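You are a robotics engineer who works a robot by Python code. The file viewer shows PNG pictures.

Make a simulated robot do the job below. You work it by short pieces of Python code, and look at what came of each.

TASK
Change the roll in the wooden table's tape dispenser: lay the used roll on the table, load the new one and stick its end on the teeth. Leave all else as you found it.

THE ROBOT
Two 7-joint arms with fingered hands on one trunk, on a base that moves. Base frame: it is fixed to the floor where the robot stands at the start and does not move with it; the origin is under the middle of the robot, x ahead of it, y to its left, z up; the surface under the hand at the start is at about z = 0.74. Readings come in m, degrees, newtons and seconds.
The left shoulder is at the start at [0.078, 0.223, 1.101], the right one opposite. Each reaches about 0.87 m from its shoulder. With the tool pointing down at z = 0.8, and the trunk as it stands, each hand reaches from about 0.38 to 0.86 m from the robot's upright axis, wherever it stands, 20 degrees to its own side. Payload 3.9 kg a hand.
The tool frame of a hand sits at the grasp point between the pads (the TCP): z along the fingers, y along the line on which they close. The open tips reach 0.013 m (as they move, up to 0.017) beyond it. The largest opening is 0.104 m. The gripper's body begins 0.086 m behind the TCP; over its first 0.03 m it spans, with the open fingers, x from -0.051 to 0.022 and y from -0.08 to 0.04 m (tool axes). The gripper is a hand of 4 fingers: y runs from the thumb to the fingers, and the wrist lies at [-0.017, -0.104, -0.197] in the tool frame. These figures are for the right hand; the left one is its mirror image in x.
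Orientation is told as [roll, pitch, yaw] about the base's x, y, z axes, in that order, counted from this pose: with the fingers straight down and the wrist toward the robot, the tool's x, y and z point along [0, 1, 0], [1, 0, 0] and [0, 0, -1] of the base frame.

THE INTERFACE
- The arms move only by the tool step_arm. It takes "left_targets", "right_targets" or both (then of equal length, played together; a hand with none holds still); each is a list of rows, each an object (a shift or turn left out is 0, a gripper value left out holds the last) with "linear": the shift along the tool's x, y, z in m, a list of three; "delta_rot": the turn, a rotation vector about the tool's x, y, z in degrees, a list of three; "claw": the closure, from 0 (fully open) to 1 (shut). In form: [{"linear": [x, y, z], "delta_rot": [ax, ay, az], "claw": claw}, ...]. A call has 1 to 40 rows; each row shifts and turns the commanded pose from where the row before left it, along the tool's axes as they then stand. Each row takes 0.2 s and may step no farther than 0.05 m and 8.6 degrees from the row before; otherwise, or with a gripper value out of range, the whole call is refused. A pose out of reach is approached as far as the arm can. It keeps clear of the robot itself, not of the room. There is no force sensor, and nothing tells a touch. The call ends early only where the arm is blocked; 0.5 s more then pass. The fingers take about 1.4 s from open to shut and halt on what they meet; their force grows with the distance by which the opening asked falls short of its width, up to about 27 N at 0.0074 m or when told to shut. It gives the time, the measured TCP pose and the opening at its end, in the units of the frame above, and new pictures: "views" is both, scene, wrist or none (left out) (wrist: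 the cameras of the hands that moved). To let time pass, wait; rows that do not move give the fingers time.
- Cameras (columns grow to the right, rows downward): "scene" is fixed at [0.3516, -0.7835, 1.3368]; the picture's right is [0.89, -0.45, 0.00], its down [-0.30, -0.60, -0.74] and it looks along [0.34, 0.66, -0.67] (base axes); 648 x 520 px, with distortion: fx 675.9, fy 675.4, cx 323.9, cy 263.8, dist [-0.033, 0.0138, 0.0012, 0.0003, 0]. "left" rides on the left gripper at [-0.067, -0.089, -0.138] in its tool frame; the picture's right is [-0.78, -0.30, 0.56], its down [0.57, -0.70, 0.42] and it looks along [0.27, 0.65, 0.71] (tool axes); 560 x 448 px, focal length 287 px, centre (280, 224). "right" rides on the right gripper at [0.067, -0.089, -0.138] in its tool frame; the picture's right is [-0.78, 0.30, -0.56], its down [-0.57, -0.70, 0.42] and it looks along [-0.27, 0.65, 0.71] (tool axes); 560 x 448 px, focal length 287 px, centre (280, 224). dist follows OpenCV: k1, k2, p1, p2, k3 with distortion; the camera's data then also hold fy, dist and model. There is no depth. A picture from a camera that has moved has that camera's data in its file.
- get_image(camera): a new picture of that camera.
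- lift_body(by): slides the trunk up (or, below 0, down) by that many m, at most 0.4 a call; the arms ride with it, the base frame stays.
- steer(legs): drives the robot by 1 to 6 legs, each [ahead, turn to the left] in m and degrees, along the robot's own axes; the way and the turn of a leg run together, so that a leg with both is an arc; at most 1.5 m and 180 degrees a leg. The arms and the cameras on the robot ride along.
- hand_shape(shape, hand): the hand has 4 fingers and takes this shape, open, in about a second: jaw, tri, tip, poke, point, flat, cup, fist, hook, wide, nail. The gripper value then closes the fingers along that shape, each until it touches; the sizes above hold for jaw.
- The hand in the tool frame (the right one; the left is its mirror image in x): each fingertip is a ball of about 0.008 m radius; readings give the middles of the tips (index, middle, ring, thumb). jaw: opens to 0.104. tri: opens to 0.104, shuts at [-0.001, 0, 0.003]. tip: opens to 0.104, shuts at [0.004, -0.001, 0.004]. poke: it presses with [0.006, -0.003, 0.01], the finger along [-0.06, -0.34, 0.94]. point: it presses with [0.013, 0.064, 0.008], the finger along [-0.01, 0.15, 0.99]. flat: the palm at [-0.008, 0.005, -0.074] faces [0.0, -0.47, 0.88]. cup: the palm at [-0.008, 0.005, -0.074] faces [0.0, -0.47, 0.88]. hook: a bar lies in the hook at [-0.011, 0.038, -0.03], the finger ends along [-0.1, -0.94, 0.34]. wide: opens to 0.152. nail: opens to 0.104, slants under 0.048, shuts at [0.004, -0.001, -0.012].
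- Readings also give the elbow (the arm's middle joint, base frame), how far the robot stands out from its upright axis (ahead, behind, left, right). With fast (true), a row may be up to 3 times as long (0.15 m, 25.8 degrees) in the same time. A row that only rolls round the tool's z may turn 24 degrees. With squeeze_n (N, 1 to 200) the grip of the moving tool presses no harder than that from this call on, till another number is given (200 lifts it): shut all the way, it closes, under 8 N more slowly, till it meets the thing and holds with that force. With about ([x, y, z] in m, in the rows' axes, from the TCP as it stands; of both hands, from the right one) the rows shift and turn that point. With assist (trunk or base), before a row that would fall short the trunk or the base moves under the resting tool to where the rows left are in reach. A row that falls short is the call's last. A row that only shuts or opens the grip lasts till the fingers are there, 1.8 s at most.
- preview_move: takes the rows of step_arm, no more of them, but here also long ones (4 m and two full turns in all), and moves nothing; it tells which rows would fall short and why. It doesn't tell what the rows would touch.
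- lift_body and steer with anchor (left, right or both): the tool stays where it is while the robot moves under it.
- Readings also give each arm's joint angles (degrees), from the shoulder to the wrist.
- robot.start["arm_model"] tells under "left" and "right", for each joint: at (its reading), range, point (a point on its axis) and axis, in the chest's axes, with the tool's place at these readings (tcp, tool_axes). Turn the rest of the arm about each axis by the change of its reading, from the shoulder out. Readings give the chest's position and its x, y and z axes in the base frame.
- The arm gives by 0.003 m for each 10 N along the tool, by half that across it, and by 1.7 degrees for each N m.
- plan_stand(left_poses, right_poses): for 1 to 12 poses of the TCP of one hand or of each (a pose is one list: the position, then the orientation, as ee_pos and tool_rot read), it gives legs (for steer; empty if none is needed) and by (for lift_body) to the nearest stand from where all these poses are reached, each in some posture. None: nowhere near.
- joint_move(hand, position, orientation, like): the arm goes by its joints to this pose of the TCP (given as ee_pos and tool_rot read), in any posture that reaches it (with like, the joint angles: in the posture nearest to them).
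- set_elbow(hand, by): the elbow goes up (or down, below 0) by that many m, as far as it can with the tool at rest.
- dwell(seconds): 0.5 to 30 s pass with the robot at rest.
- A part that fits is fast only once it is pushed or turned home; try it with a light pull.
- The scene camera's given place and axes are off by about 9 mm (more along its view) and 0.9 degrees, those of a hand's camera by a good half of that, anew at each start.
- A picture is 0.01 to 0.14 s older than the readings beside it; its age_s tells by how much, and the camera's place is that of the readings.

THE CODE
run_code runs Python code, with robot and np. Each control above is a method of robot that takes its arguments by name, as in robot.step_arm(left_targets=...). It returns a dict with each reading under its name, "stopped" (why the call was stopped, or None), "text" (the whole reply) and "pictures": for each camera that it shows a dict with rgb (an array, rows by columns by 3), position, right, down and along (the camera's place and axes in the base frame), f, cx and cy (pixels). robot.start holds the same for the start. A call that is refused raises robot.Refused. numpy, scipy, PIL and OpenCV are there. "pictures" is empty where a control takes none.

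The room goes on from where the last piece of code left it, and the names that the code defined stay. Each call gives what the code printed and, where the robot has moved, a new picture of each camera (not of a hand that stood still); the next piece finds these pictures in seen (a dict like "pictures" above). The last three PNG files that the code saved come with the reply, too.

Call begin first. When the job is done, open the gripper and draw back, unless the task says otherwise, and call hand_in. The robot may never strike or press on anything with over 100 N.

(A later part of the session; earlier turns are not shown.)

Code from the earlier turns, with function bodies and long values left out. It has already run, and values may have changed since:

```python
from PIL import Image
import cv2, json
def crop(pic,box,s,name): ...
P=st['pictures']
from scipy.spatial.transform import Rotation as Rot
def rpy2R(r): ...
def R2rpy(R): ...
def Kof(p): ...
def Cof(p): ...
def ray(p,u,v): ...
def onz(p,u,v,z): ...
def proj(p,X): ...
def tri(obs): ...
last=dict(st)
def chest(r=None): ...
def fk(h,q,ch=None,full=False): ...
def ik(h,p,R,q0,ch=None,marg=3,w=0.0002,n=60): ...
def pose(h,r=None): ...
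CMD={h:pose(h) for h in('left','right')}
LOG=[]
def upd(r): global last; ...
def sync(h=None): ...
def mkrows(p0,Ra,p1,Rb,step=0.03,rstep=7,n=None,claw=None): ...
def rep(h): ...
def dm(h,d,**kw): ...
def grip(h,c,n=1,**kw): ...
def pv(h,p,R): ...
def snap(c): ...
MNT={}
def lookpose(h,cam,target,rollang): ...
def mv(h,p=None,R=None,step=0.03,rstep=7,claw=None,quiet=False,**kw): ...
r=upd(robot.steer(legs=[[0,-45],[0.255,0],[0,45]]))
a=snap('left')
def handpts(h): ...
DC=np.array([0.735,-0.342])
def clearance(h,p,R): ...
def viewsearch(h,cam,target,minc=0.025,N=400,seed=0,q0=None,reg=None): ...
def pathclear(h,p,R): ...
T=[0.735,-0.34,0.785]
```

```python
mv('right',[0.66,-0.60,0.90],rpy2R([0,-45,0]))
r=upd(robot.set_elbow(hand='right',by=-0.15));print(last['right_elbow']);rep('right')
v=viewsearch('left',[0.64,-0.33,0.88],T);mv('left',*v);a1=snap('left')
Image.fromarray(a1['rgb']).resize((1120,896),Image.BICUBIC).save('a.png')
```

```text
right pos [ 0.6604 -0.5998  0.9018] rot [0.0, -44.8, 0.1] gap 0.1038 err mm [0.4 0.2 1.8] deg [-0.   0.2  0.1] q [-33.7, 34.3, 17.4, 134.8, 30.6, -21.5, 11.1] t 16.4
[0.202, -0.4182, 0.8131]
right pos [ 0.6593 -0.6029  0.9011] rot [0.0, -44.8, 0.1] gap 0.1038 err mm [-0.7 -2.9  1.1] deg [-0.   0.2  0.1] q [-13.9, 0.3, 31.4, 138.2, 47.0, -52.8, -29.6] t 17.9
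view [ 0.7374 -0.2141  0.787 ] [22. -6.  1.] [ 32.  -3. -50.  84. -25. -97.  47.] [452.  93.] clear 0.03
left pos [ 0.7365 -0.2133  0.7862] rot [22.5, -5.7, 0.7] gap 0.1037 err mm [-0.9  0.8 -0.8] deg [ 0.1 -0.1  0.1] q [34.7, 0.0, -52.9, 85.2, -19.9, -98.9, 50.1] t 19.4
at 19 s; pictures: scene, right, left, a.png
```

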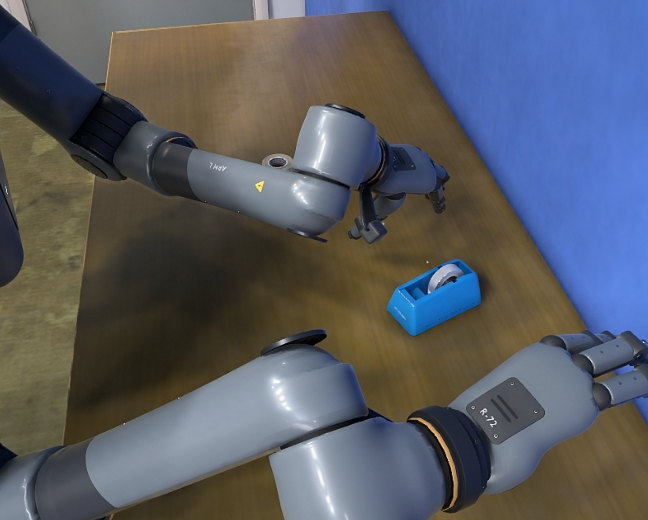

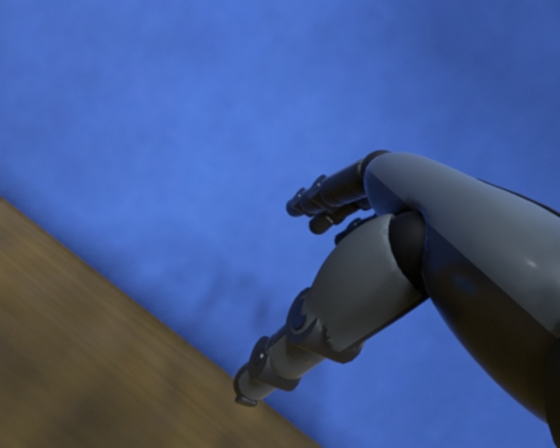

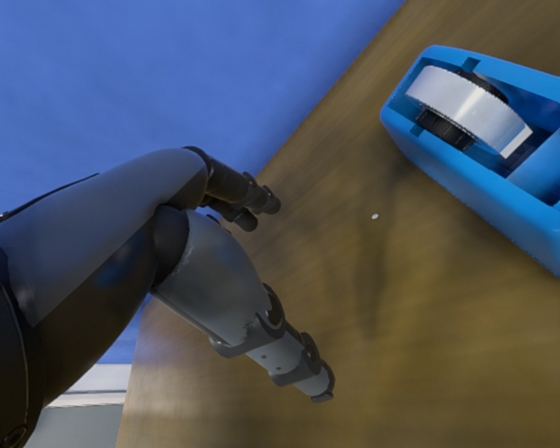

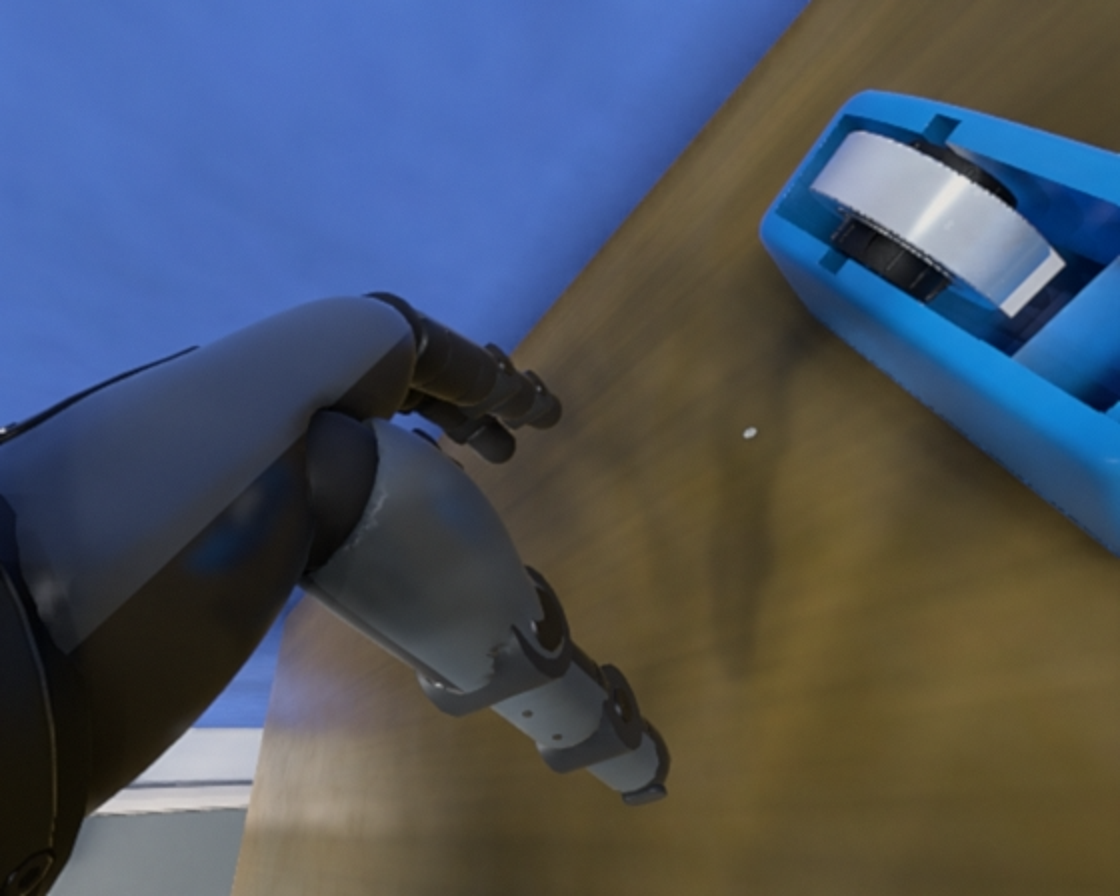

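```python
def show(p,name,s=2): Image.fromarray(p['rgb']).resize((p['rgb'].shape[1]*s,p['rgb'].shape[0]*s),Image.BICUBIC).save(name)
def cropat(p,X,half,s,name=None):
    u,v=np.round(proj(p,X)[0]).astype(int)
    box=(u-half,v-half,u+half,v+half)
    im=Image.fromarray(p['rgb']).crop(box).resize((2*half*s,2*half*s),Image.BICUBIC)
    if name: im.save(name);print(name,'id',p.get('id'),'box',tuple(int(b) for b in box),'scale',s)
    return im,box
def goview(h,cam,T,**kw):
    v=viewsearch(h,cam,T,**kw)
    if v is None: return None
    if pathclear(h,*v)<0.018:
        up=np.array([0,0,0.06]);mv(h,CMD[h][0]+up,quiet=True)
        assert pathclear(h,v[0]+up,v[1])>0.018
        if not mv(h,v[0]+up,v[1],quiet=True): return None
    mv(h,*v);return snap(h)
a2=goview('left',[0.70,-0.325,0.92],T,N=1500,reg=((380,440),(170,300)));cropat(a2,T,120,4,'a.png')
a3=goview('left',[0.73,-0.245,0.865],T,N=1500,reg=((380,420),(100,200)));cropat(a3,T,130,4,'b.png')
```

```text
none 0
Traceback (most recent call last):
  File "code12", line 17, in <module>
    a2=goview('left',[0.70,-0.325,0.92],T,N=1500,reg=((380,440),(170,300)));cropat(a2,T,120,4,'a.png')
                                                                            ~~~~~~^^^^^^^^^^^^^^^^^^^^
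  File "code12", line 4, in cropat
    u,v=np.round(proj(p,X)[0]).astype(int)
                 ~~~~^^^^^
  File "code2", line 20, in proj
    X=np.atleast_2d(X); c=(X-p['position'])@Cof(p)
                             ~^^^^^^^^^^^^
TypeError: 'NoneType' object is not subscriptable
at 19 s; pictures: none, as the robot has not moved
```

```python
a2=goview('left',[0.71,-0.335,0.925],T,N=1500,reg=((430,470),(110,250)),minc=0.02)
if a2: cropat(a2,T,120,4,'a.png')
a3=goview('left',[0.73,-0.24,0.865],T,N=1500,reg=((400,450),(90,200)))
if a3: cropat(a3,T,130,4,'b.png')
```

```text
view [ 0.7912 -0.2545  0.789 ] [ 13.  12. -12.] [ 49.  -6. -39.  67.   5. -91.  34.] [467. 226.] clear 0.021
left pos [ 0.7916 -0.2559  0.7894] rot [12.9, 12.4, -12.5] gap 0.1037 err mm [ 0.4 -1.4  0.4] deg [ 0.3  0.5 -0.3] q [53.1, 0.6, -47.7, 69.3, 15.5, -90.3, 40.0] t 20.7
a.png id 6 box (348, 107, 588, 347) scale 4
view [ 0.8377 -0.3782  0.8353] [  51.   -3. -111.] [ 56.  14. -56.  77.  59. -33. -66.] [424.  94.] clear 0.026
Traceback (most recent call last):
  File "code13", line 4, in <module>
    a3=goview('left',[0.73,-0.24,0.865],T,N=1500,reg=((400,450),(90,200)))
  File "code12", line 14, in goview
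    assert pathclear(h,v[0]+up,v[1])>0.018
           ^^^^^^^^^^^^^^^^^^^^^^^^^^^^^^^
AssertionError
at 21 s; pictures: scene, left, a.png
```

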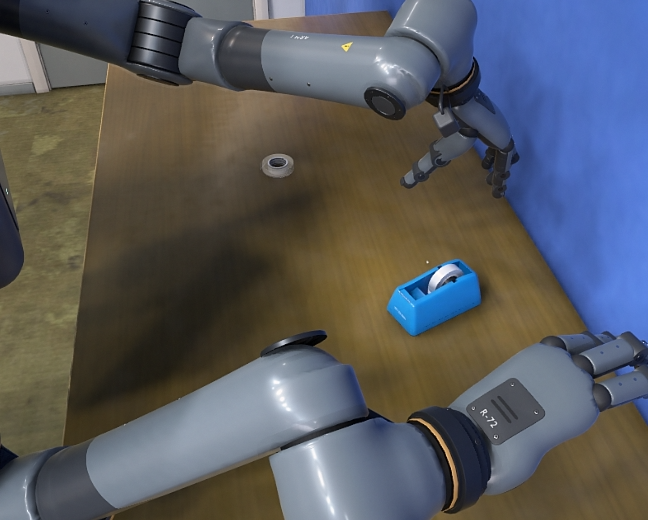

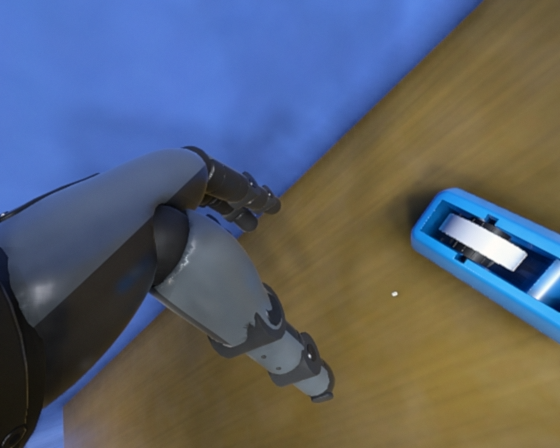

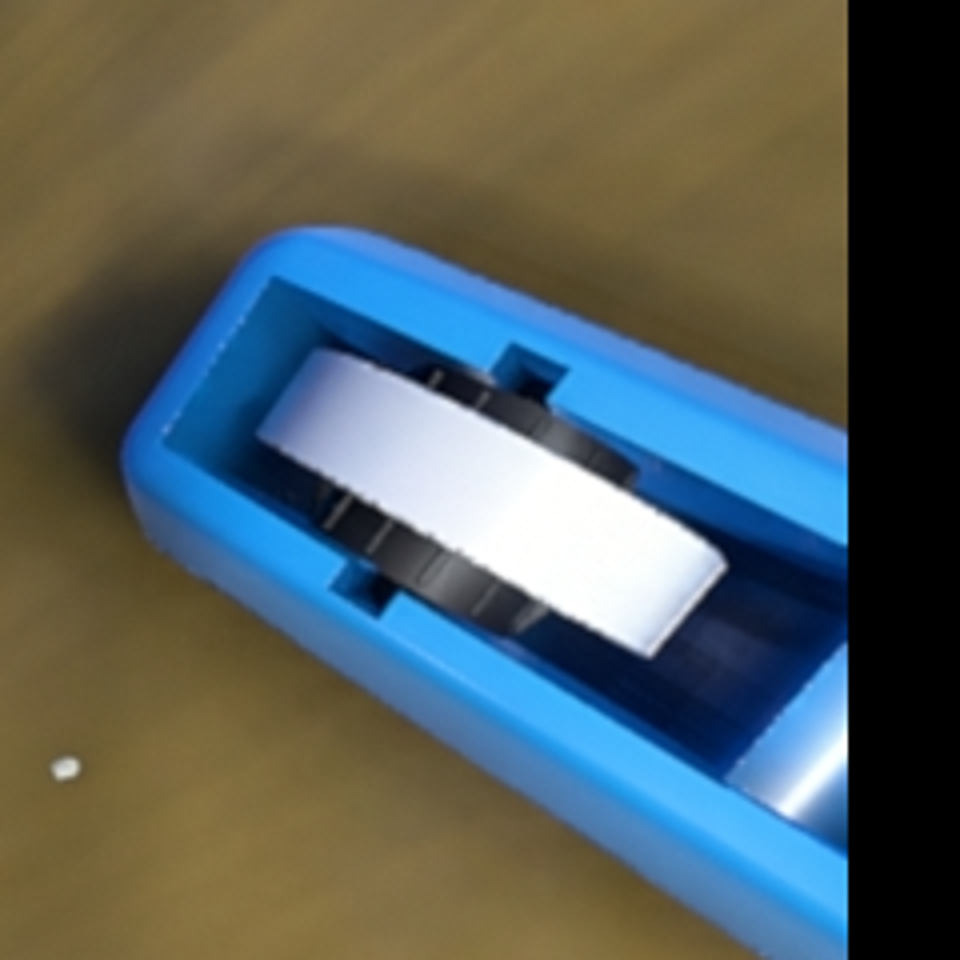

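```python
mv('left',[0.76,-0.30,0.89],[10,0,-60]);a3=snap('left');cropat(a3,T,80,6,'a.png')
a4=goview('left',[0.72,-0.24,0.865],T,N=1500,reg=((400,450),(90,200)))
if a4: cropat(a4,T,130,4,'b.png')
```

```text
left pos [ 0.7596 -0.3012  0.8909] rot [10.1, 0.1, -60.3] gap 0.1037 err mm [-0.4 -1.2  0.9] deg [ 0.1 -0.  -0.3] q [58.1, 19.1, -51.4, 96.2, 43.7, -74.2, 10.4] t 23.2
a.png id 7 box (309, 174, 469, 334) scale 6
view [ 0.8339 -0.3739  0.8394] [  52.   -5. -108.] [ 65.  22. -73.  80.  53. -20. -43.] [431. 109.] clear 0.028
left pos [ 0.8329 -0.3747  0.8392] rot [51.7, -4.7, -108.6] gap 0.1037 err mm [-1.  -0.8 -0.2] deg [ 0.2 -0.2 -0.4] q [62.4, 20.5, -69.3, 80.2, 53.6, -22.7, -48.0] t 25.6
b.png id 8 box (301, -26, 561, 234) scale 4
at 26 s; pictures: scene, left, a.png, b.png
```

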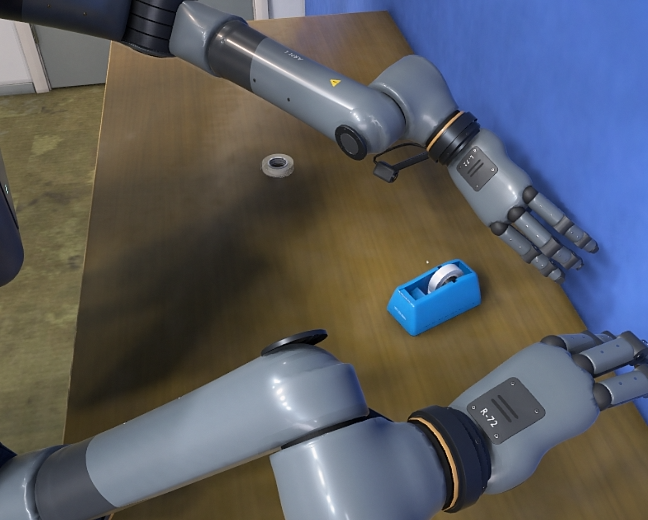

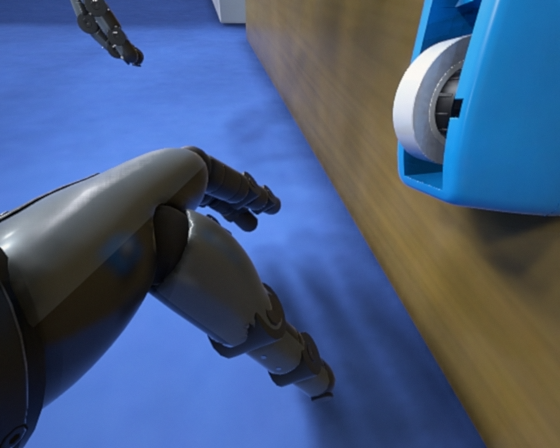

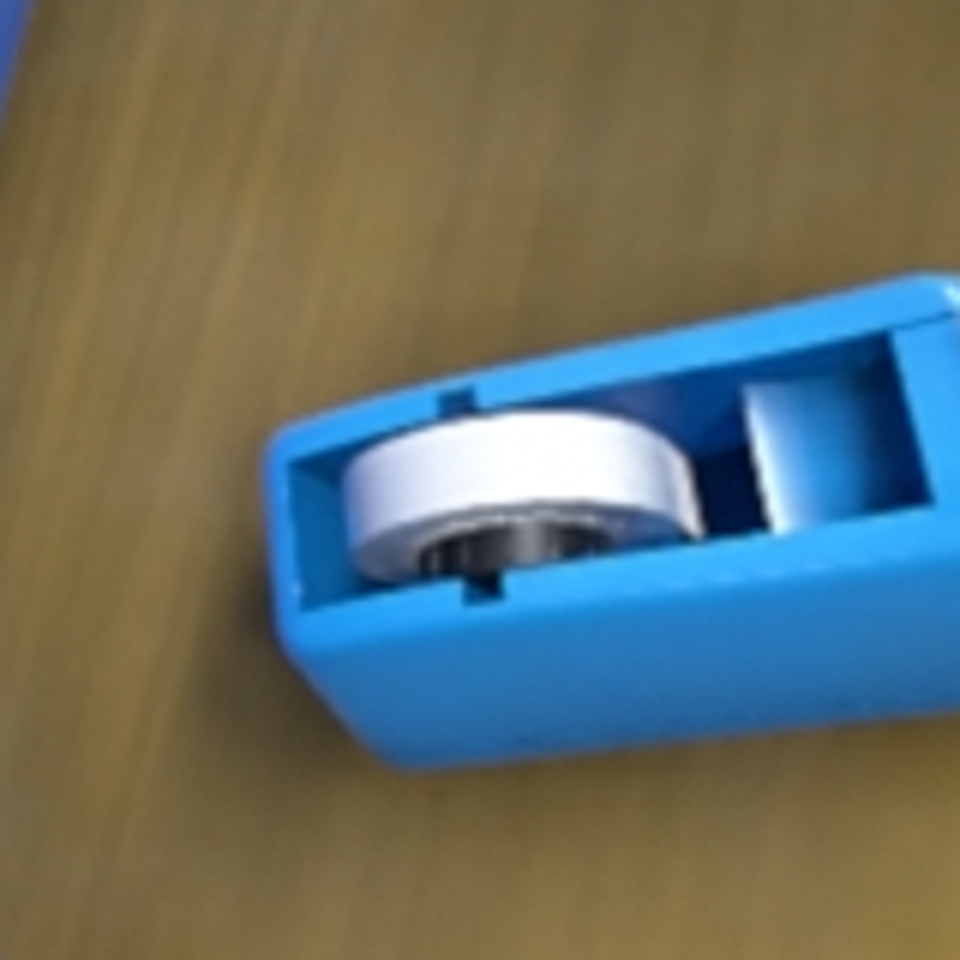

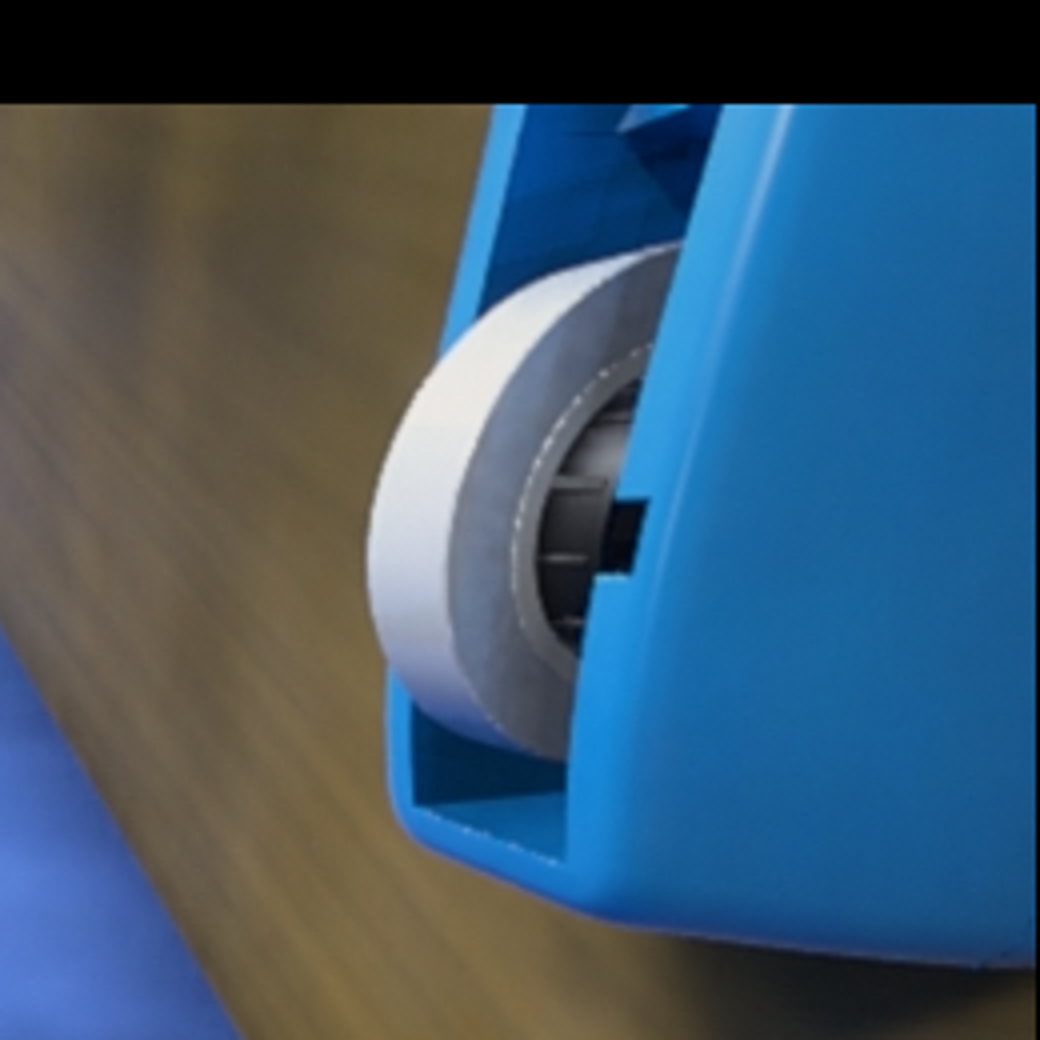

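```python
SP=np.array([0.762,-0.266,0.74])
poses=[([0.76,-0.33,0.89],[20,0,-80]),([0.70,-0.26,0.86],[0,10,-60]),([0.68,-0.16,0.83],[0,0,-30]),([0.66,-0.14,0.80],[10,-10,-10]),([0.72,-0.12,0.90],[-15,10,-20]),([0.70,-0.17,0.85],[0,5,25])]
for p,r in poses:
    print(pathclear('left',np.array(p),rpy2R(r)))
    if pathclear('left',np.array(p),rpy2R(r))<0.02: continue
    mv('left',p,r,quiet=True);a=snap('left');print(a['id'],proj(a,SP),proj(a,T))
def sheet(ids,name,cols=3):
    ims=[LOG[i]['rgb'] for i in ids]
    while len(ims)%cols: ims.append(ims[0]*0)
    Image.fromarray(np.vstack([np.hstack(ims[i:i+cols]) for i in range(0,len(ims),cols)])).save(name)
sheet(range(9,len(LOG)),'a.png')
```

```text
0.02811051292157852
9 [[447.8894 373.2521]] [[404.286  266.4073]]
0.020702563095562954
10 [[285.0426 292.4939]] [[290.5201 209.3241]]
0.01974666980637106
0.017288851291768326
0.020702563095562954
11 [[381.9043 206.4079]] [[451.3578 152.2461]]
0.09078587664277349
12 [[448.5396 224.2438]] [[608.3842 211.1967]]
at 33 s; pictures: scene, left, a.png
```

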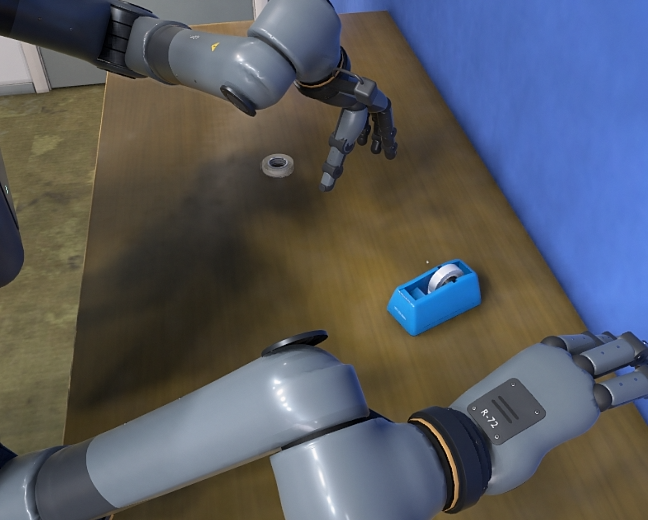

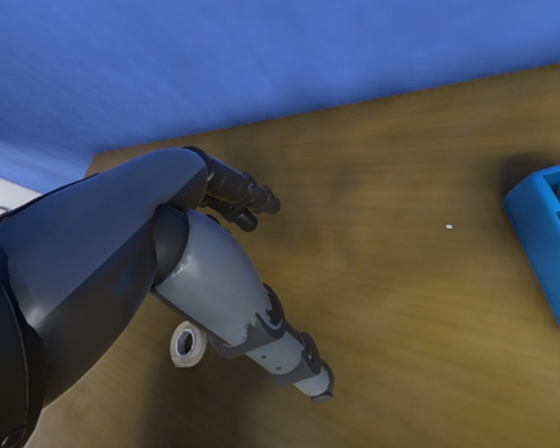

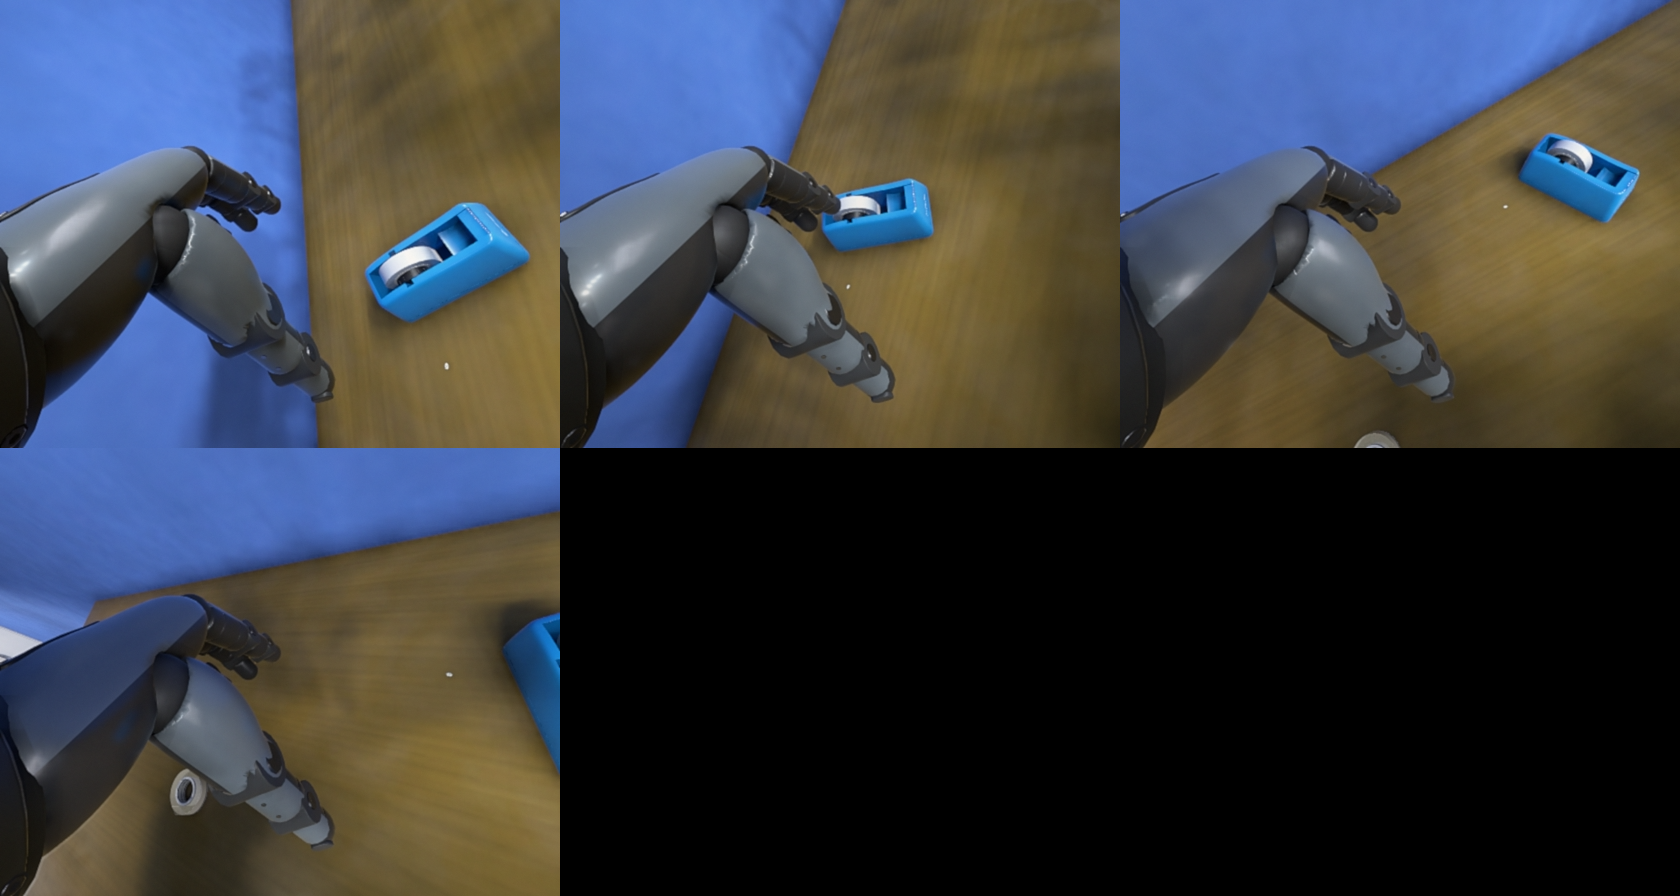

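```python
NR=np.array([0.678,0.020,0.746])
mv('left',[0.70,0.0,0.87],[0,0,0],quiet=True)
n1=goview('left',[0.645,0.02,0.875],NR,N=1500,reg=((430,480),(90,250)),minc=0.018)
if n1: cropat(n1,NR,75,7,'a.png')
n2=goview('left',[0.60,0.06,0.85],NR,N=1500,reg=((400,470),(80,250)),minc=0.018)
if n2: cropat(n2,NR,75,7,'b.png')
n3=goview('left',[0.66,0.11,0.835],NR,N=1500,reg=((400,470),(80,250)),minc=0.018)
if n3: cropat(n3,NR,75,7,'c.png')
```

```text
none 0
view [0.7552 0.1141 0.7824] [ 36.  -3. -37.] [ 20.  74. -50. 119.   7. -47.  30.] [465. 100.] clear 0.026
left pos [0.7559 0.1136 0.7827] rot [36.5, -2.4, -36.9] gap 0.1037 err mm [ 0.7 -0.5  0.3] deg [ 0.3  0.  -0.2] q [20.6, 73.9, -50.6, 118.9, 7.4, -47.2, 30.0] t 37.2
b.png id 13 box (396, 22, 546, 172) scale 7
view [0.7981 0.0074 0.7907] [ 45.  -4. -94.] [ 61.  77. -94. 103.  20.  10.  -0.] [455.  81.] clear 0.034
left pos [0.7981 0.006  0.7904] rot [44.7, -3.7, -94.3] gap 0.1037 err mm [-0.  -1.4 -0.3] deg [ 0.3  0.1 -0.2] q [63.1, 77.1, -96.9, 104.4, 25.0, 9.8, -4.7] t 39.5
c.png id 14 box (385, -2, 535, 148) scale 7
at 39 s; pictures: scene, left, b.png, c.png
```

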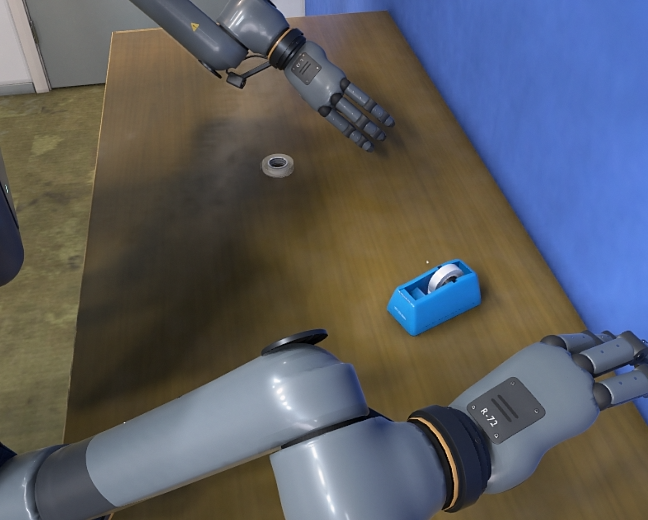

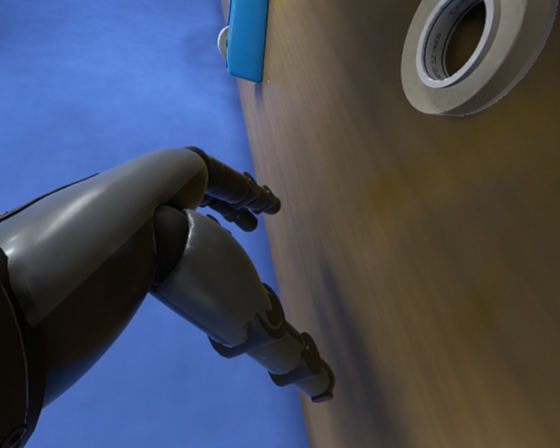

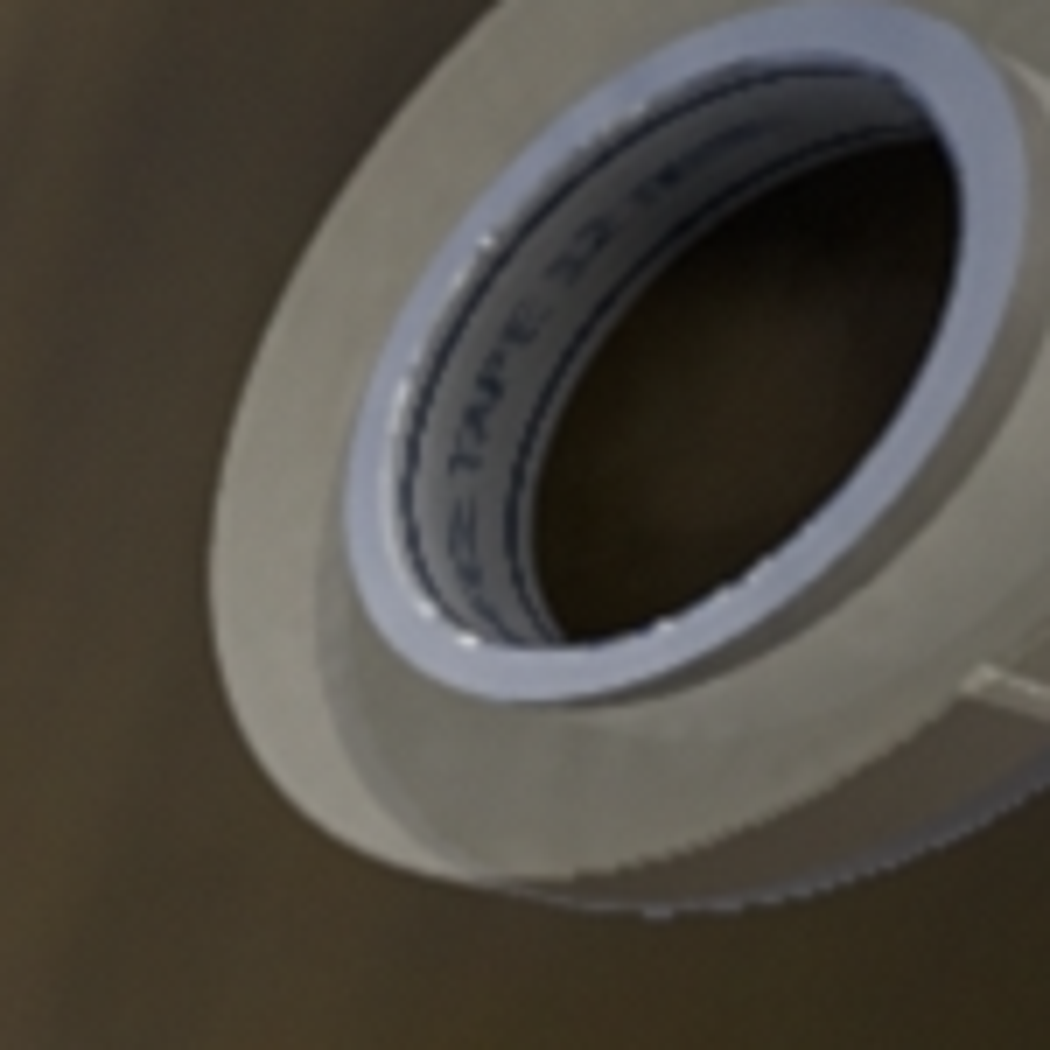

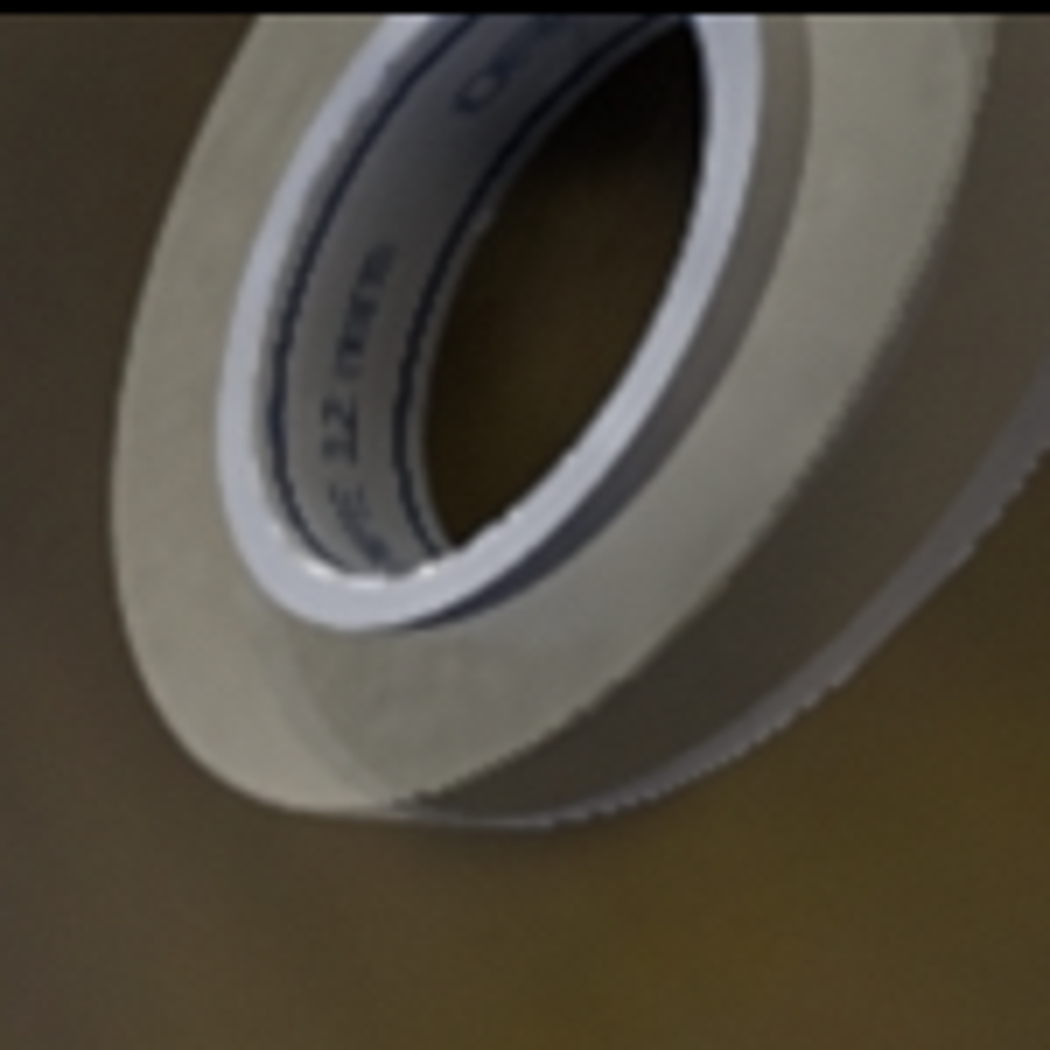

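```python
crop(LOG[13],(400,0,560,170),6,'a.png')
NR=np.array([0.668,0.022,0.746])
mv('left',[0.75,0.04,0.85],[25,0,-60],quiet=True)
n1=goview('left',[0.645,0.02,0.90],NR,N=1500,reg=((430,480),(120,250)),minc=0.016)
if n1: cropat(n1,NR,80,6,'b.png')
n2=goview('left',[0.575,0.01,0.845],NR,N=1500,reg=((400,450),(100,250)),minc=0.016)
if n2: cropat(n2,NR,90,6,'c.png')
```

```text
none 0
view [0.737  0.0542 0.787 ] [ 47.   9. -46.] [  65.   76. -101.  124.    3.  -56.   41.] [406. 205.] clear 0.017
left pos [0.7368 0.0531 0.7863] rot [47.1, 8.8, -45.9] gap 0.1037 err mm [-0.2 -1.1 -0.7] deg [ 0.2  0.  -0.1] q [68.5, 75.3, -105.5, 123.9, 2.9, -56.1, 43.6] t 44.0
c.png id 15 box (322, 113, 502, 293) scale 6
at 44 s; pictures: scene, left, a.png, c.png
```

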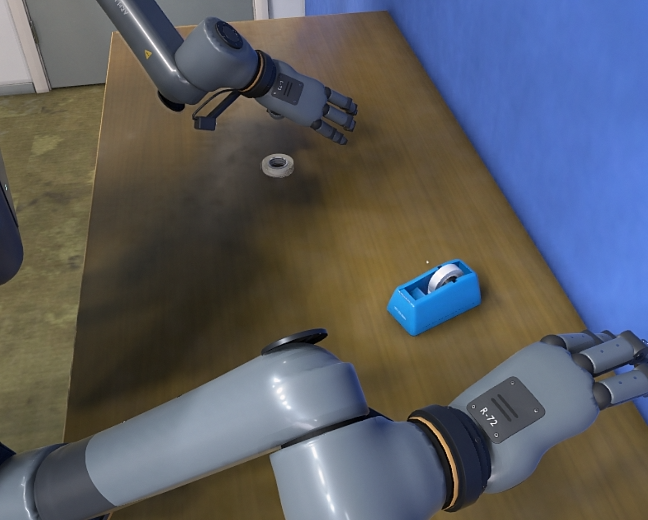

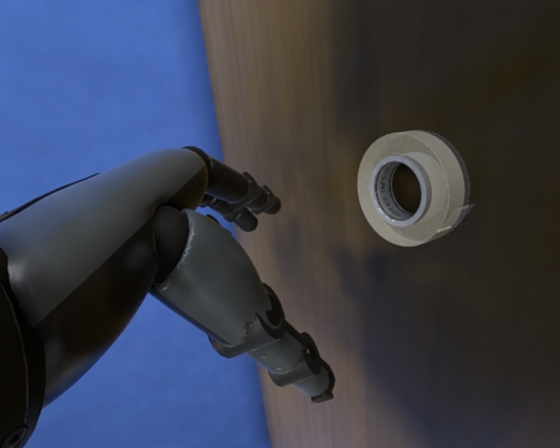

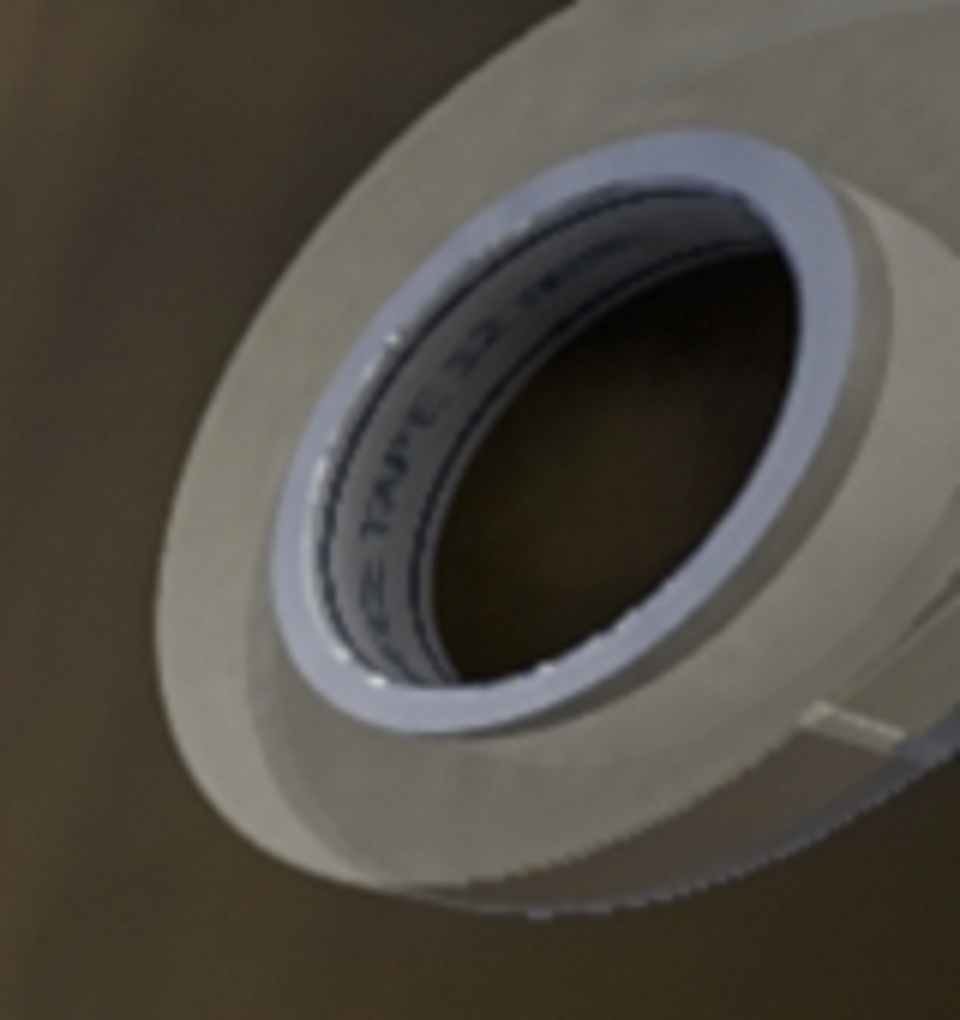

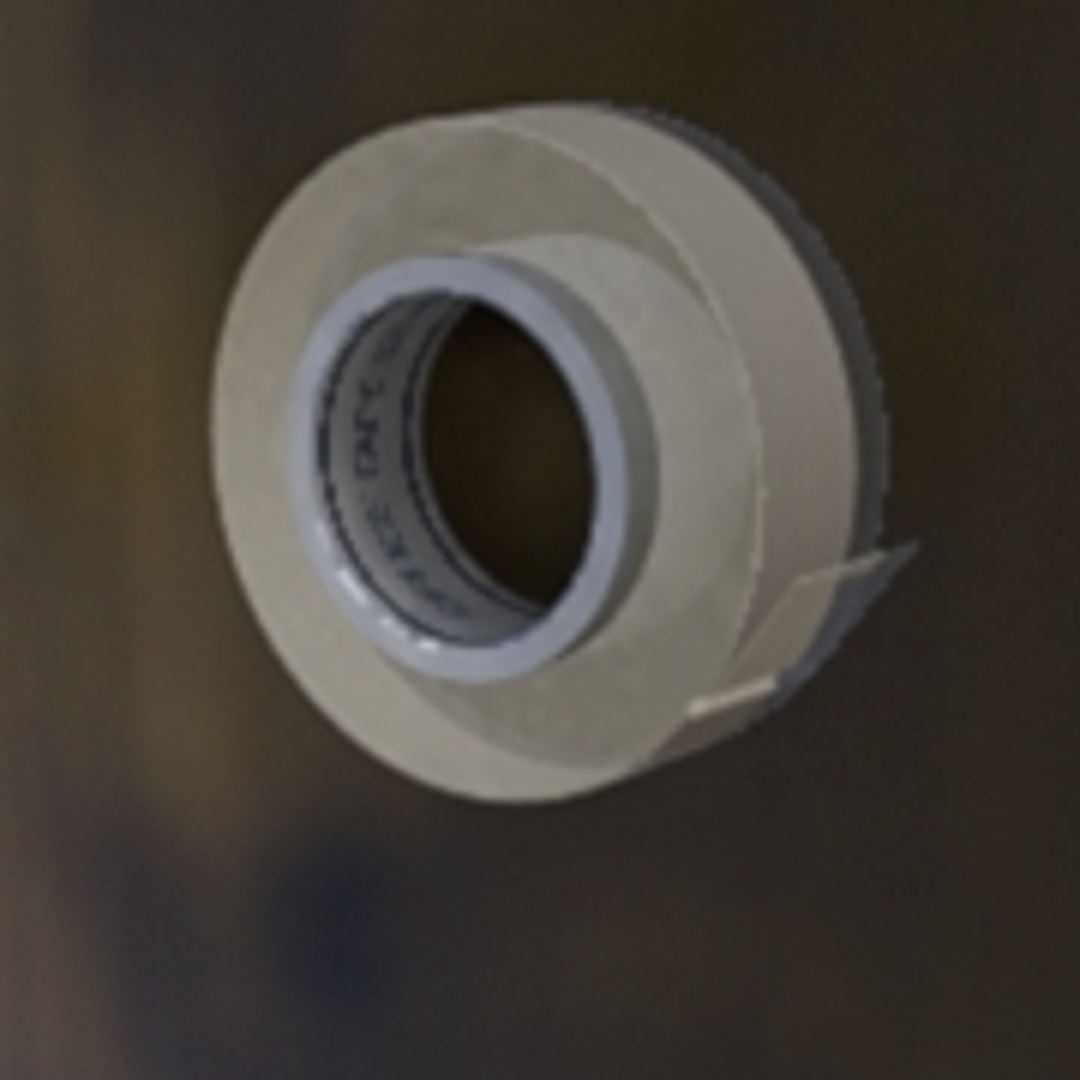

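```python
mv('left',[0.70,0.08,0.90],[10,0,-40],quiet=True)
r=upd(robot.set_elbow(hand='right',by=0.12))
poses=[([0.68,-0.52,0.90],[0,0,20]),([0.74,-0.45,0.84],[-15,5,15]),([0.76,-0.40,0.88],[-15,5,50]),([0.78,-0.33,0.88],[-30,0,80]),([0.72,-0.33,0.90],[-10,15,100]),([0.72,-0.40,0.92],[0,15,60])]
ids=[]
for p,r in poses:
    c=pathclear('right',np.array(p),rpy2R(r));print(c)
    if c<0.02: continue
    if not mv('right',p,r): break
    a=snap('right');ids.append(a['id']);print(a['id'],proj(a,SP),proj(a,T))
sheet(ids,'a.png')
```

```text
0.08392788726194857
right pos [ 0.6823 -0.5201  0.8996] rot [-0.2, 0.3, 20.0] gap 0.1038 err mm [ 2.3 -0.1 -0.4] deg [-0.3  0.2  0. ] q [-42.9, 107.7, 32.4, 126.2, 84.7, -36.2, 22.0] t 49.2
16 [[106.91  109.458]] [[134.1726 141.5326]]
0.03946355883595194
right pos [ 0.7407 -0.4509  0.8396] rot [-15.1, 5.1, 15.0] gap 0.1038 err mm [ 0.7 -0.9 -0.4] deg [-0.1  0.1  0. ] q [-58.2, 144.5, 34.5, 117.2, 53.9, -31.9, 68.9] t 50.5
17 [[74.0218 69.0773]] [[128.848  152.3265]]
0.023620493298352217
right pos [ 0.7598 -0.4007  0.8808] rot [-15.1, 5.0, 50.2] gap 0.1038 err mm [-0.2 -0.7  0.8] deg [-0.1 -0.1  0.2] q [-56.4, 144.7, 43.1, 113.0, 93.5, -20.5, 5.2] t 52.0
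18 [[171.5758 155.6697]] [[168.6695 214.6151]]
0.04387705069123542
right pos [ 0.7807 -0.3307  0.8797] rot [-30.2, -0.1, 79.8] gap 0.1038 err mm [ 0.7 -0.7 -0.3] deg [ 0.1 -0.2 -0.2] q [-66.1, 146.5, 53.2, 111.7, 99.3, -8.5, -31.6] t 53.4
19 [[155.7148 204.3715]] [[118.5345 260.2508]]
0.05527943295024571
STOPPED None ['right hand out of reach, approached as far as the arm can: row 3 (row 3: joint 1, 2 at its end (1 is at the shoulder); short by 0.005 m and 3.0 degrees)']
OFF [ 0.0296 -0.0019 -0.0074]
right pos [ 0.7496 -0.3319  0.8926] rot [-21.2, 8.3, 89.2] gap 0.1038 err mm [0. 0. 0.] deg [0. 0. 0.] q [-66.9, 146.4, 63.4, 107.1, 125.1, -31.4, -58.1] t 54.3
at 54 s; pictures: scene, right, left, a.png
```

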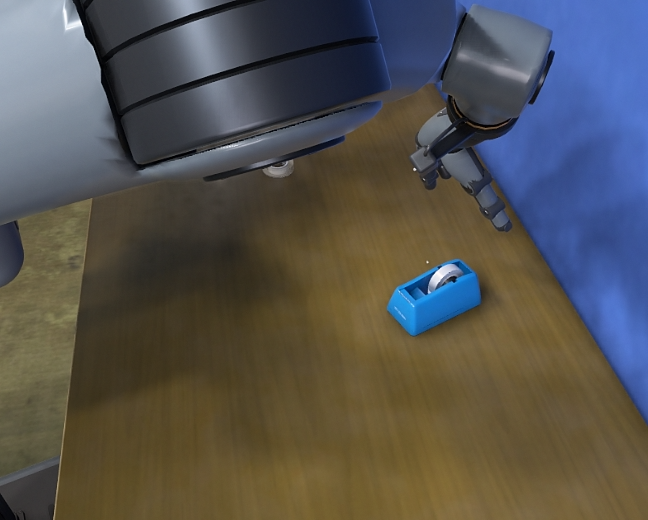

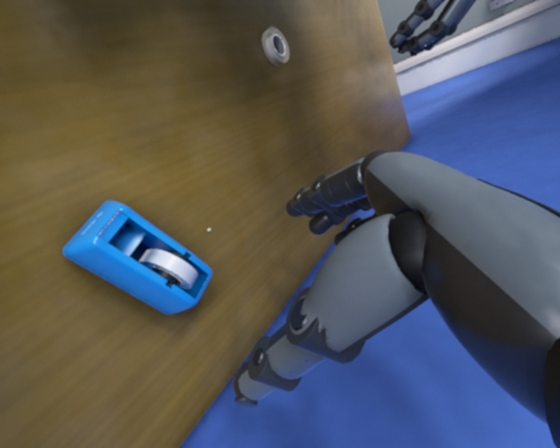

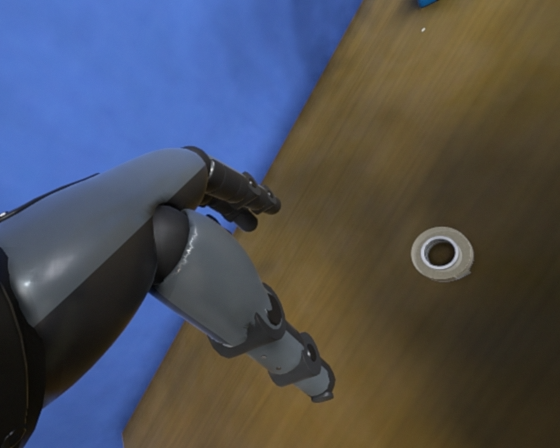

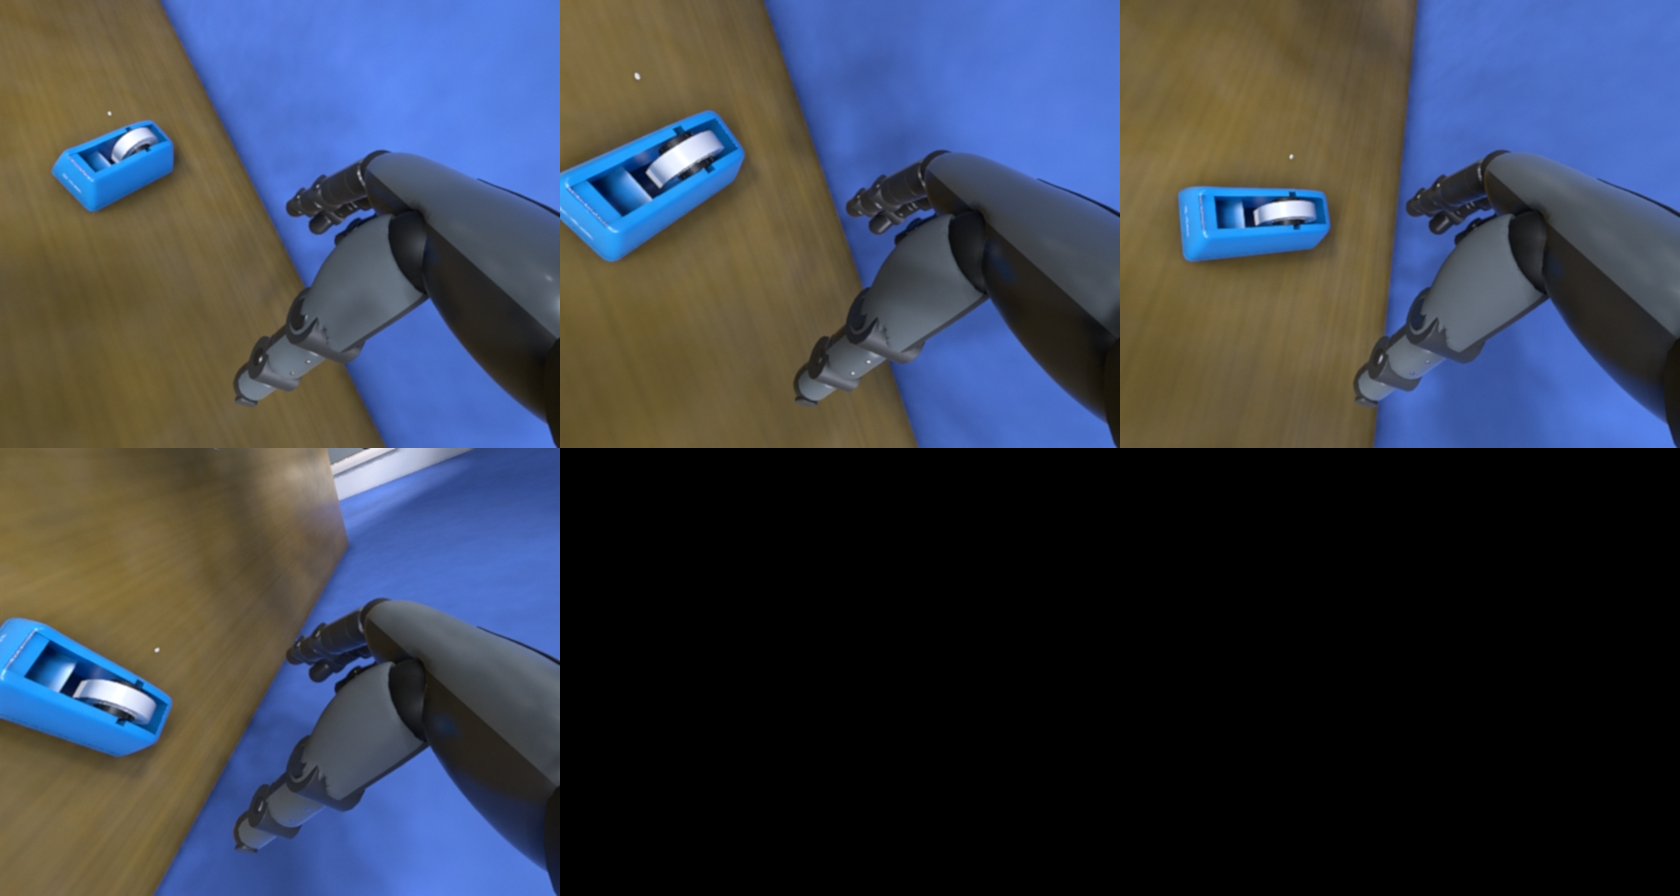

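```python
a=snap('right');b=snap('left');s0=snap('scene');print(a['id'],b['id'],s0['id'])
def speck(p,guess,w=14):
    u,v=np.round(guess).astype(int);H,W=p['rgb'].shape[:2]
    if not(w<u<W-w and w<v<H-w): return None
    g=p['rgb'][v-w:v+w+1,u-w:u+w+1,2].astype(float)
    i,j=np.unravel_index(cv2.GaussianBlur(g,(0,0),1).argmax(),g.shape);u+=j-w;v+=i-w
    g=p['rgb'][v-5:v+6,u-5:u+6,2].astype(float);g=g-np.median(g);m=g.max()
    if m<25: return None
    g=np.maximum(g-0.25*m,0);yy,xx=np.mgrid[-5:6,-5:6]
    return np.array([u+(g*xx).sum()/g.sum()+.5,v+(g*yy).sum()/g.sum()+.5])
OBS=[]
for i in [2,3,4,5,6,9,10,11,12,16,17,18,19,20,21,22]:
    s=speck(LOG[i],proj(LOG[i],SP)[0]);print(i,s)
    if s is not None: OBS.append((i,'sp',s))
def ann(i,x0,y0,s,**kw):
    for k,(X,Y) in kw.items():
        OBS[:]=[o for o in OBS if not(o[0]==i and o[1]==k)]
        OBS.append((i,k,np.array([x0+X/s,y0+Y/s])))
ann(3,380,130,6,wBR=(260,108),wBL=(130,210),wFL=(555,550),wFR=(718,436),sRb=(398,163),sRf=(430,182),sLb=(218,303),sLf=(245,323))
ann(6,348,107,4,wBR=(275,277),wBL=(163,445),sRb=(513,342),sRf=(572,370),sLb=(329,588),sLf=(382,620))
ann(7,309,174,6,wBR=(288,463),wBL=(301,611),wFL=(935,503),wFR=(890,331),sRb=(437,396),sRf=(474,387),sLb=(464,606),sLf=(503,600))
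ann(8,301,-26,4,wBR=(413,806),wBL=(565,865),sLb=(633,574),sLf=(651,498))
ann(5,0,0,2,wBR=(843,114),wBL=(775,213),sRb=(937,114),sRf=(960,121),sLb=(819,264),sLf=(836,275))
cropat(LOG[17],[0.73,-0.34,0.79],90,6,'a.png');cropat(LOG[19],[0.73,-0.34,0.79],90,6,'b.png');cropat(LOG[20],[0.73,-0.34,0.79],80,6,'c.png')
```

```text
20 21 22
2 [282.8395 125.1976]
3 [369.7244 222.0798]
4 [194.1559 118.6722]
5 [374.963  216.4908]
6 [364.5511 299.198 ]
9 [446.6797 366.1798]
10 [288.2107 286.7564]
11 [385.503  206.7142]
12 [449.3021 226.6476]
16 [109.6013 113.4874]
17 [77.2721 76.3034]
18 [171.3017 156.6374]
19 [157.1061 202.0323]
20 [209.109  229.5907]
21 [423.3047  29.7776]
22 None
a.png id 17 box (35, 62, 215, 242) scale 6
b.png id 19 box (27, 166, 207, 346) scale 6
c.png id 20 box (88, 190, 248, 350) scale 6
at 54 s; pictures: a.png, b.png, c.png
```

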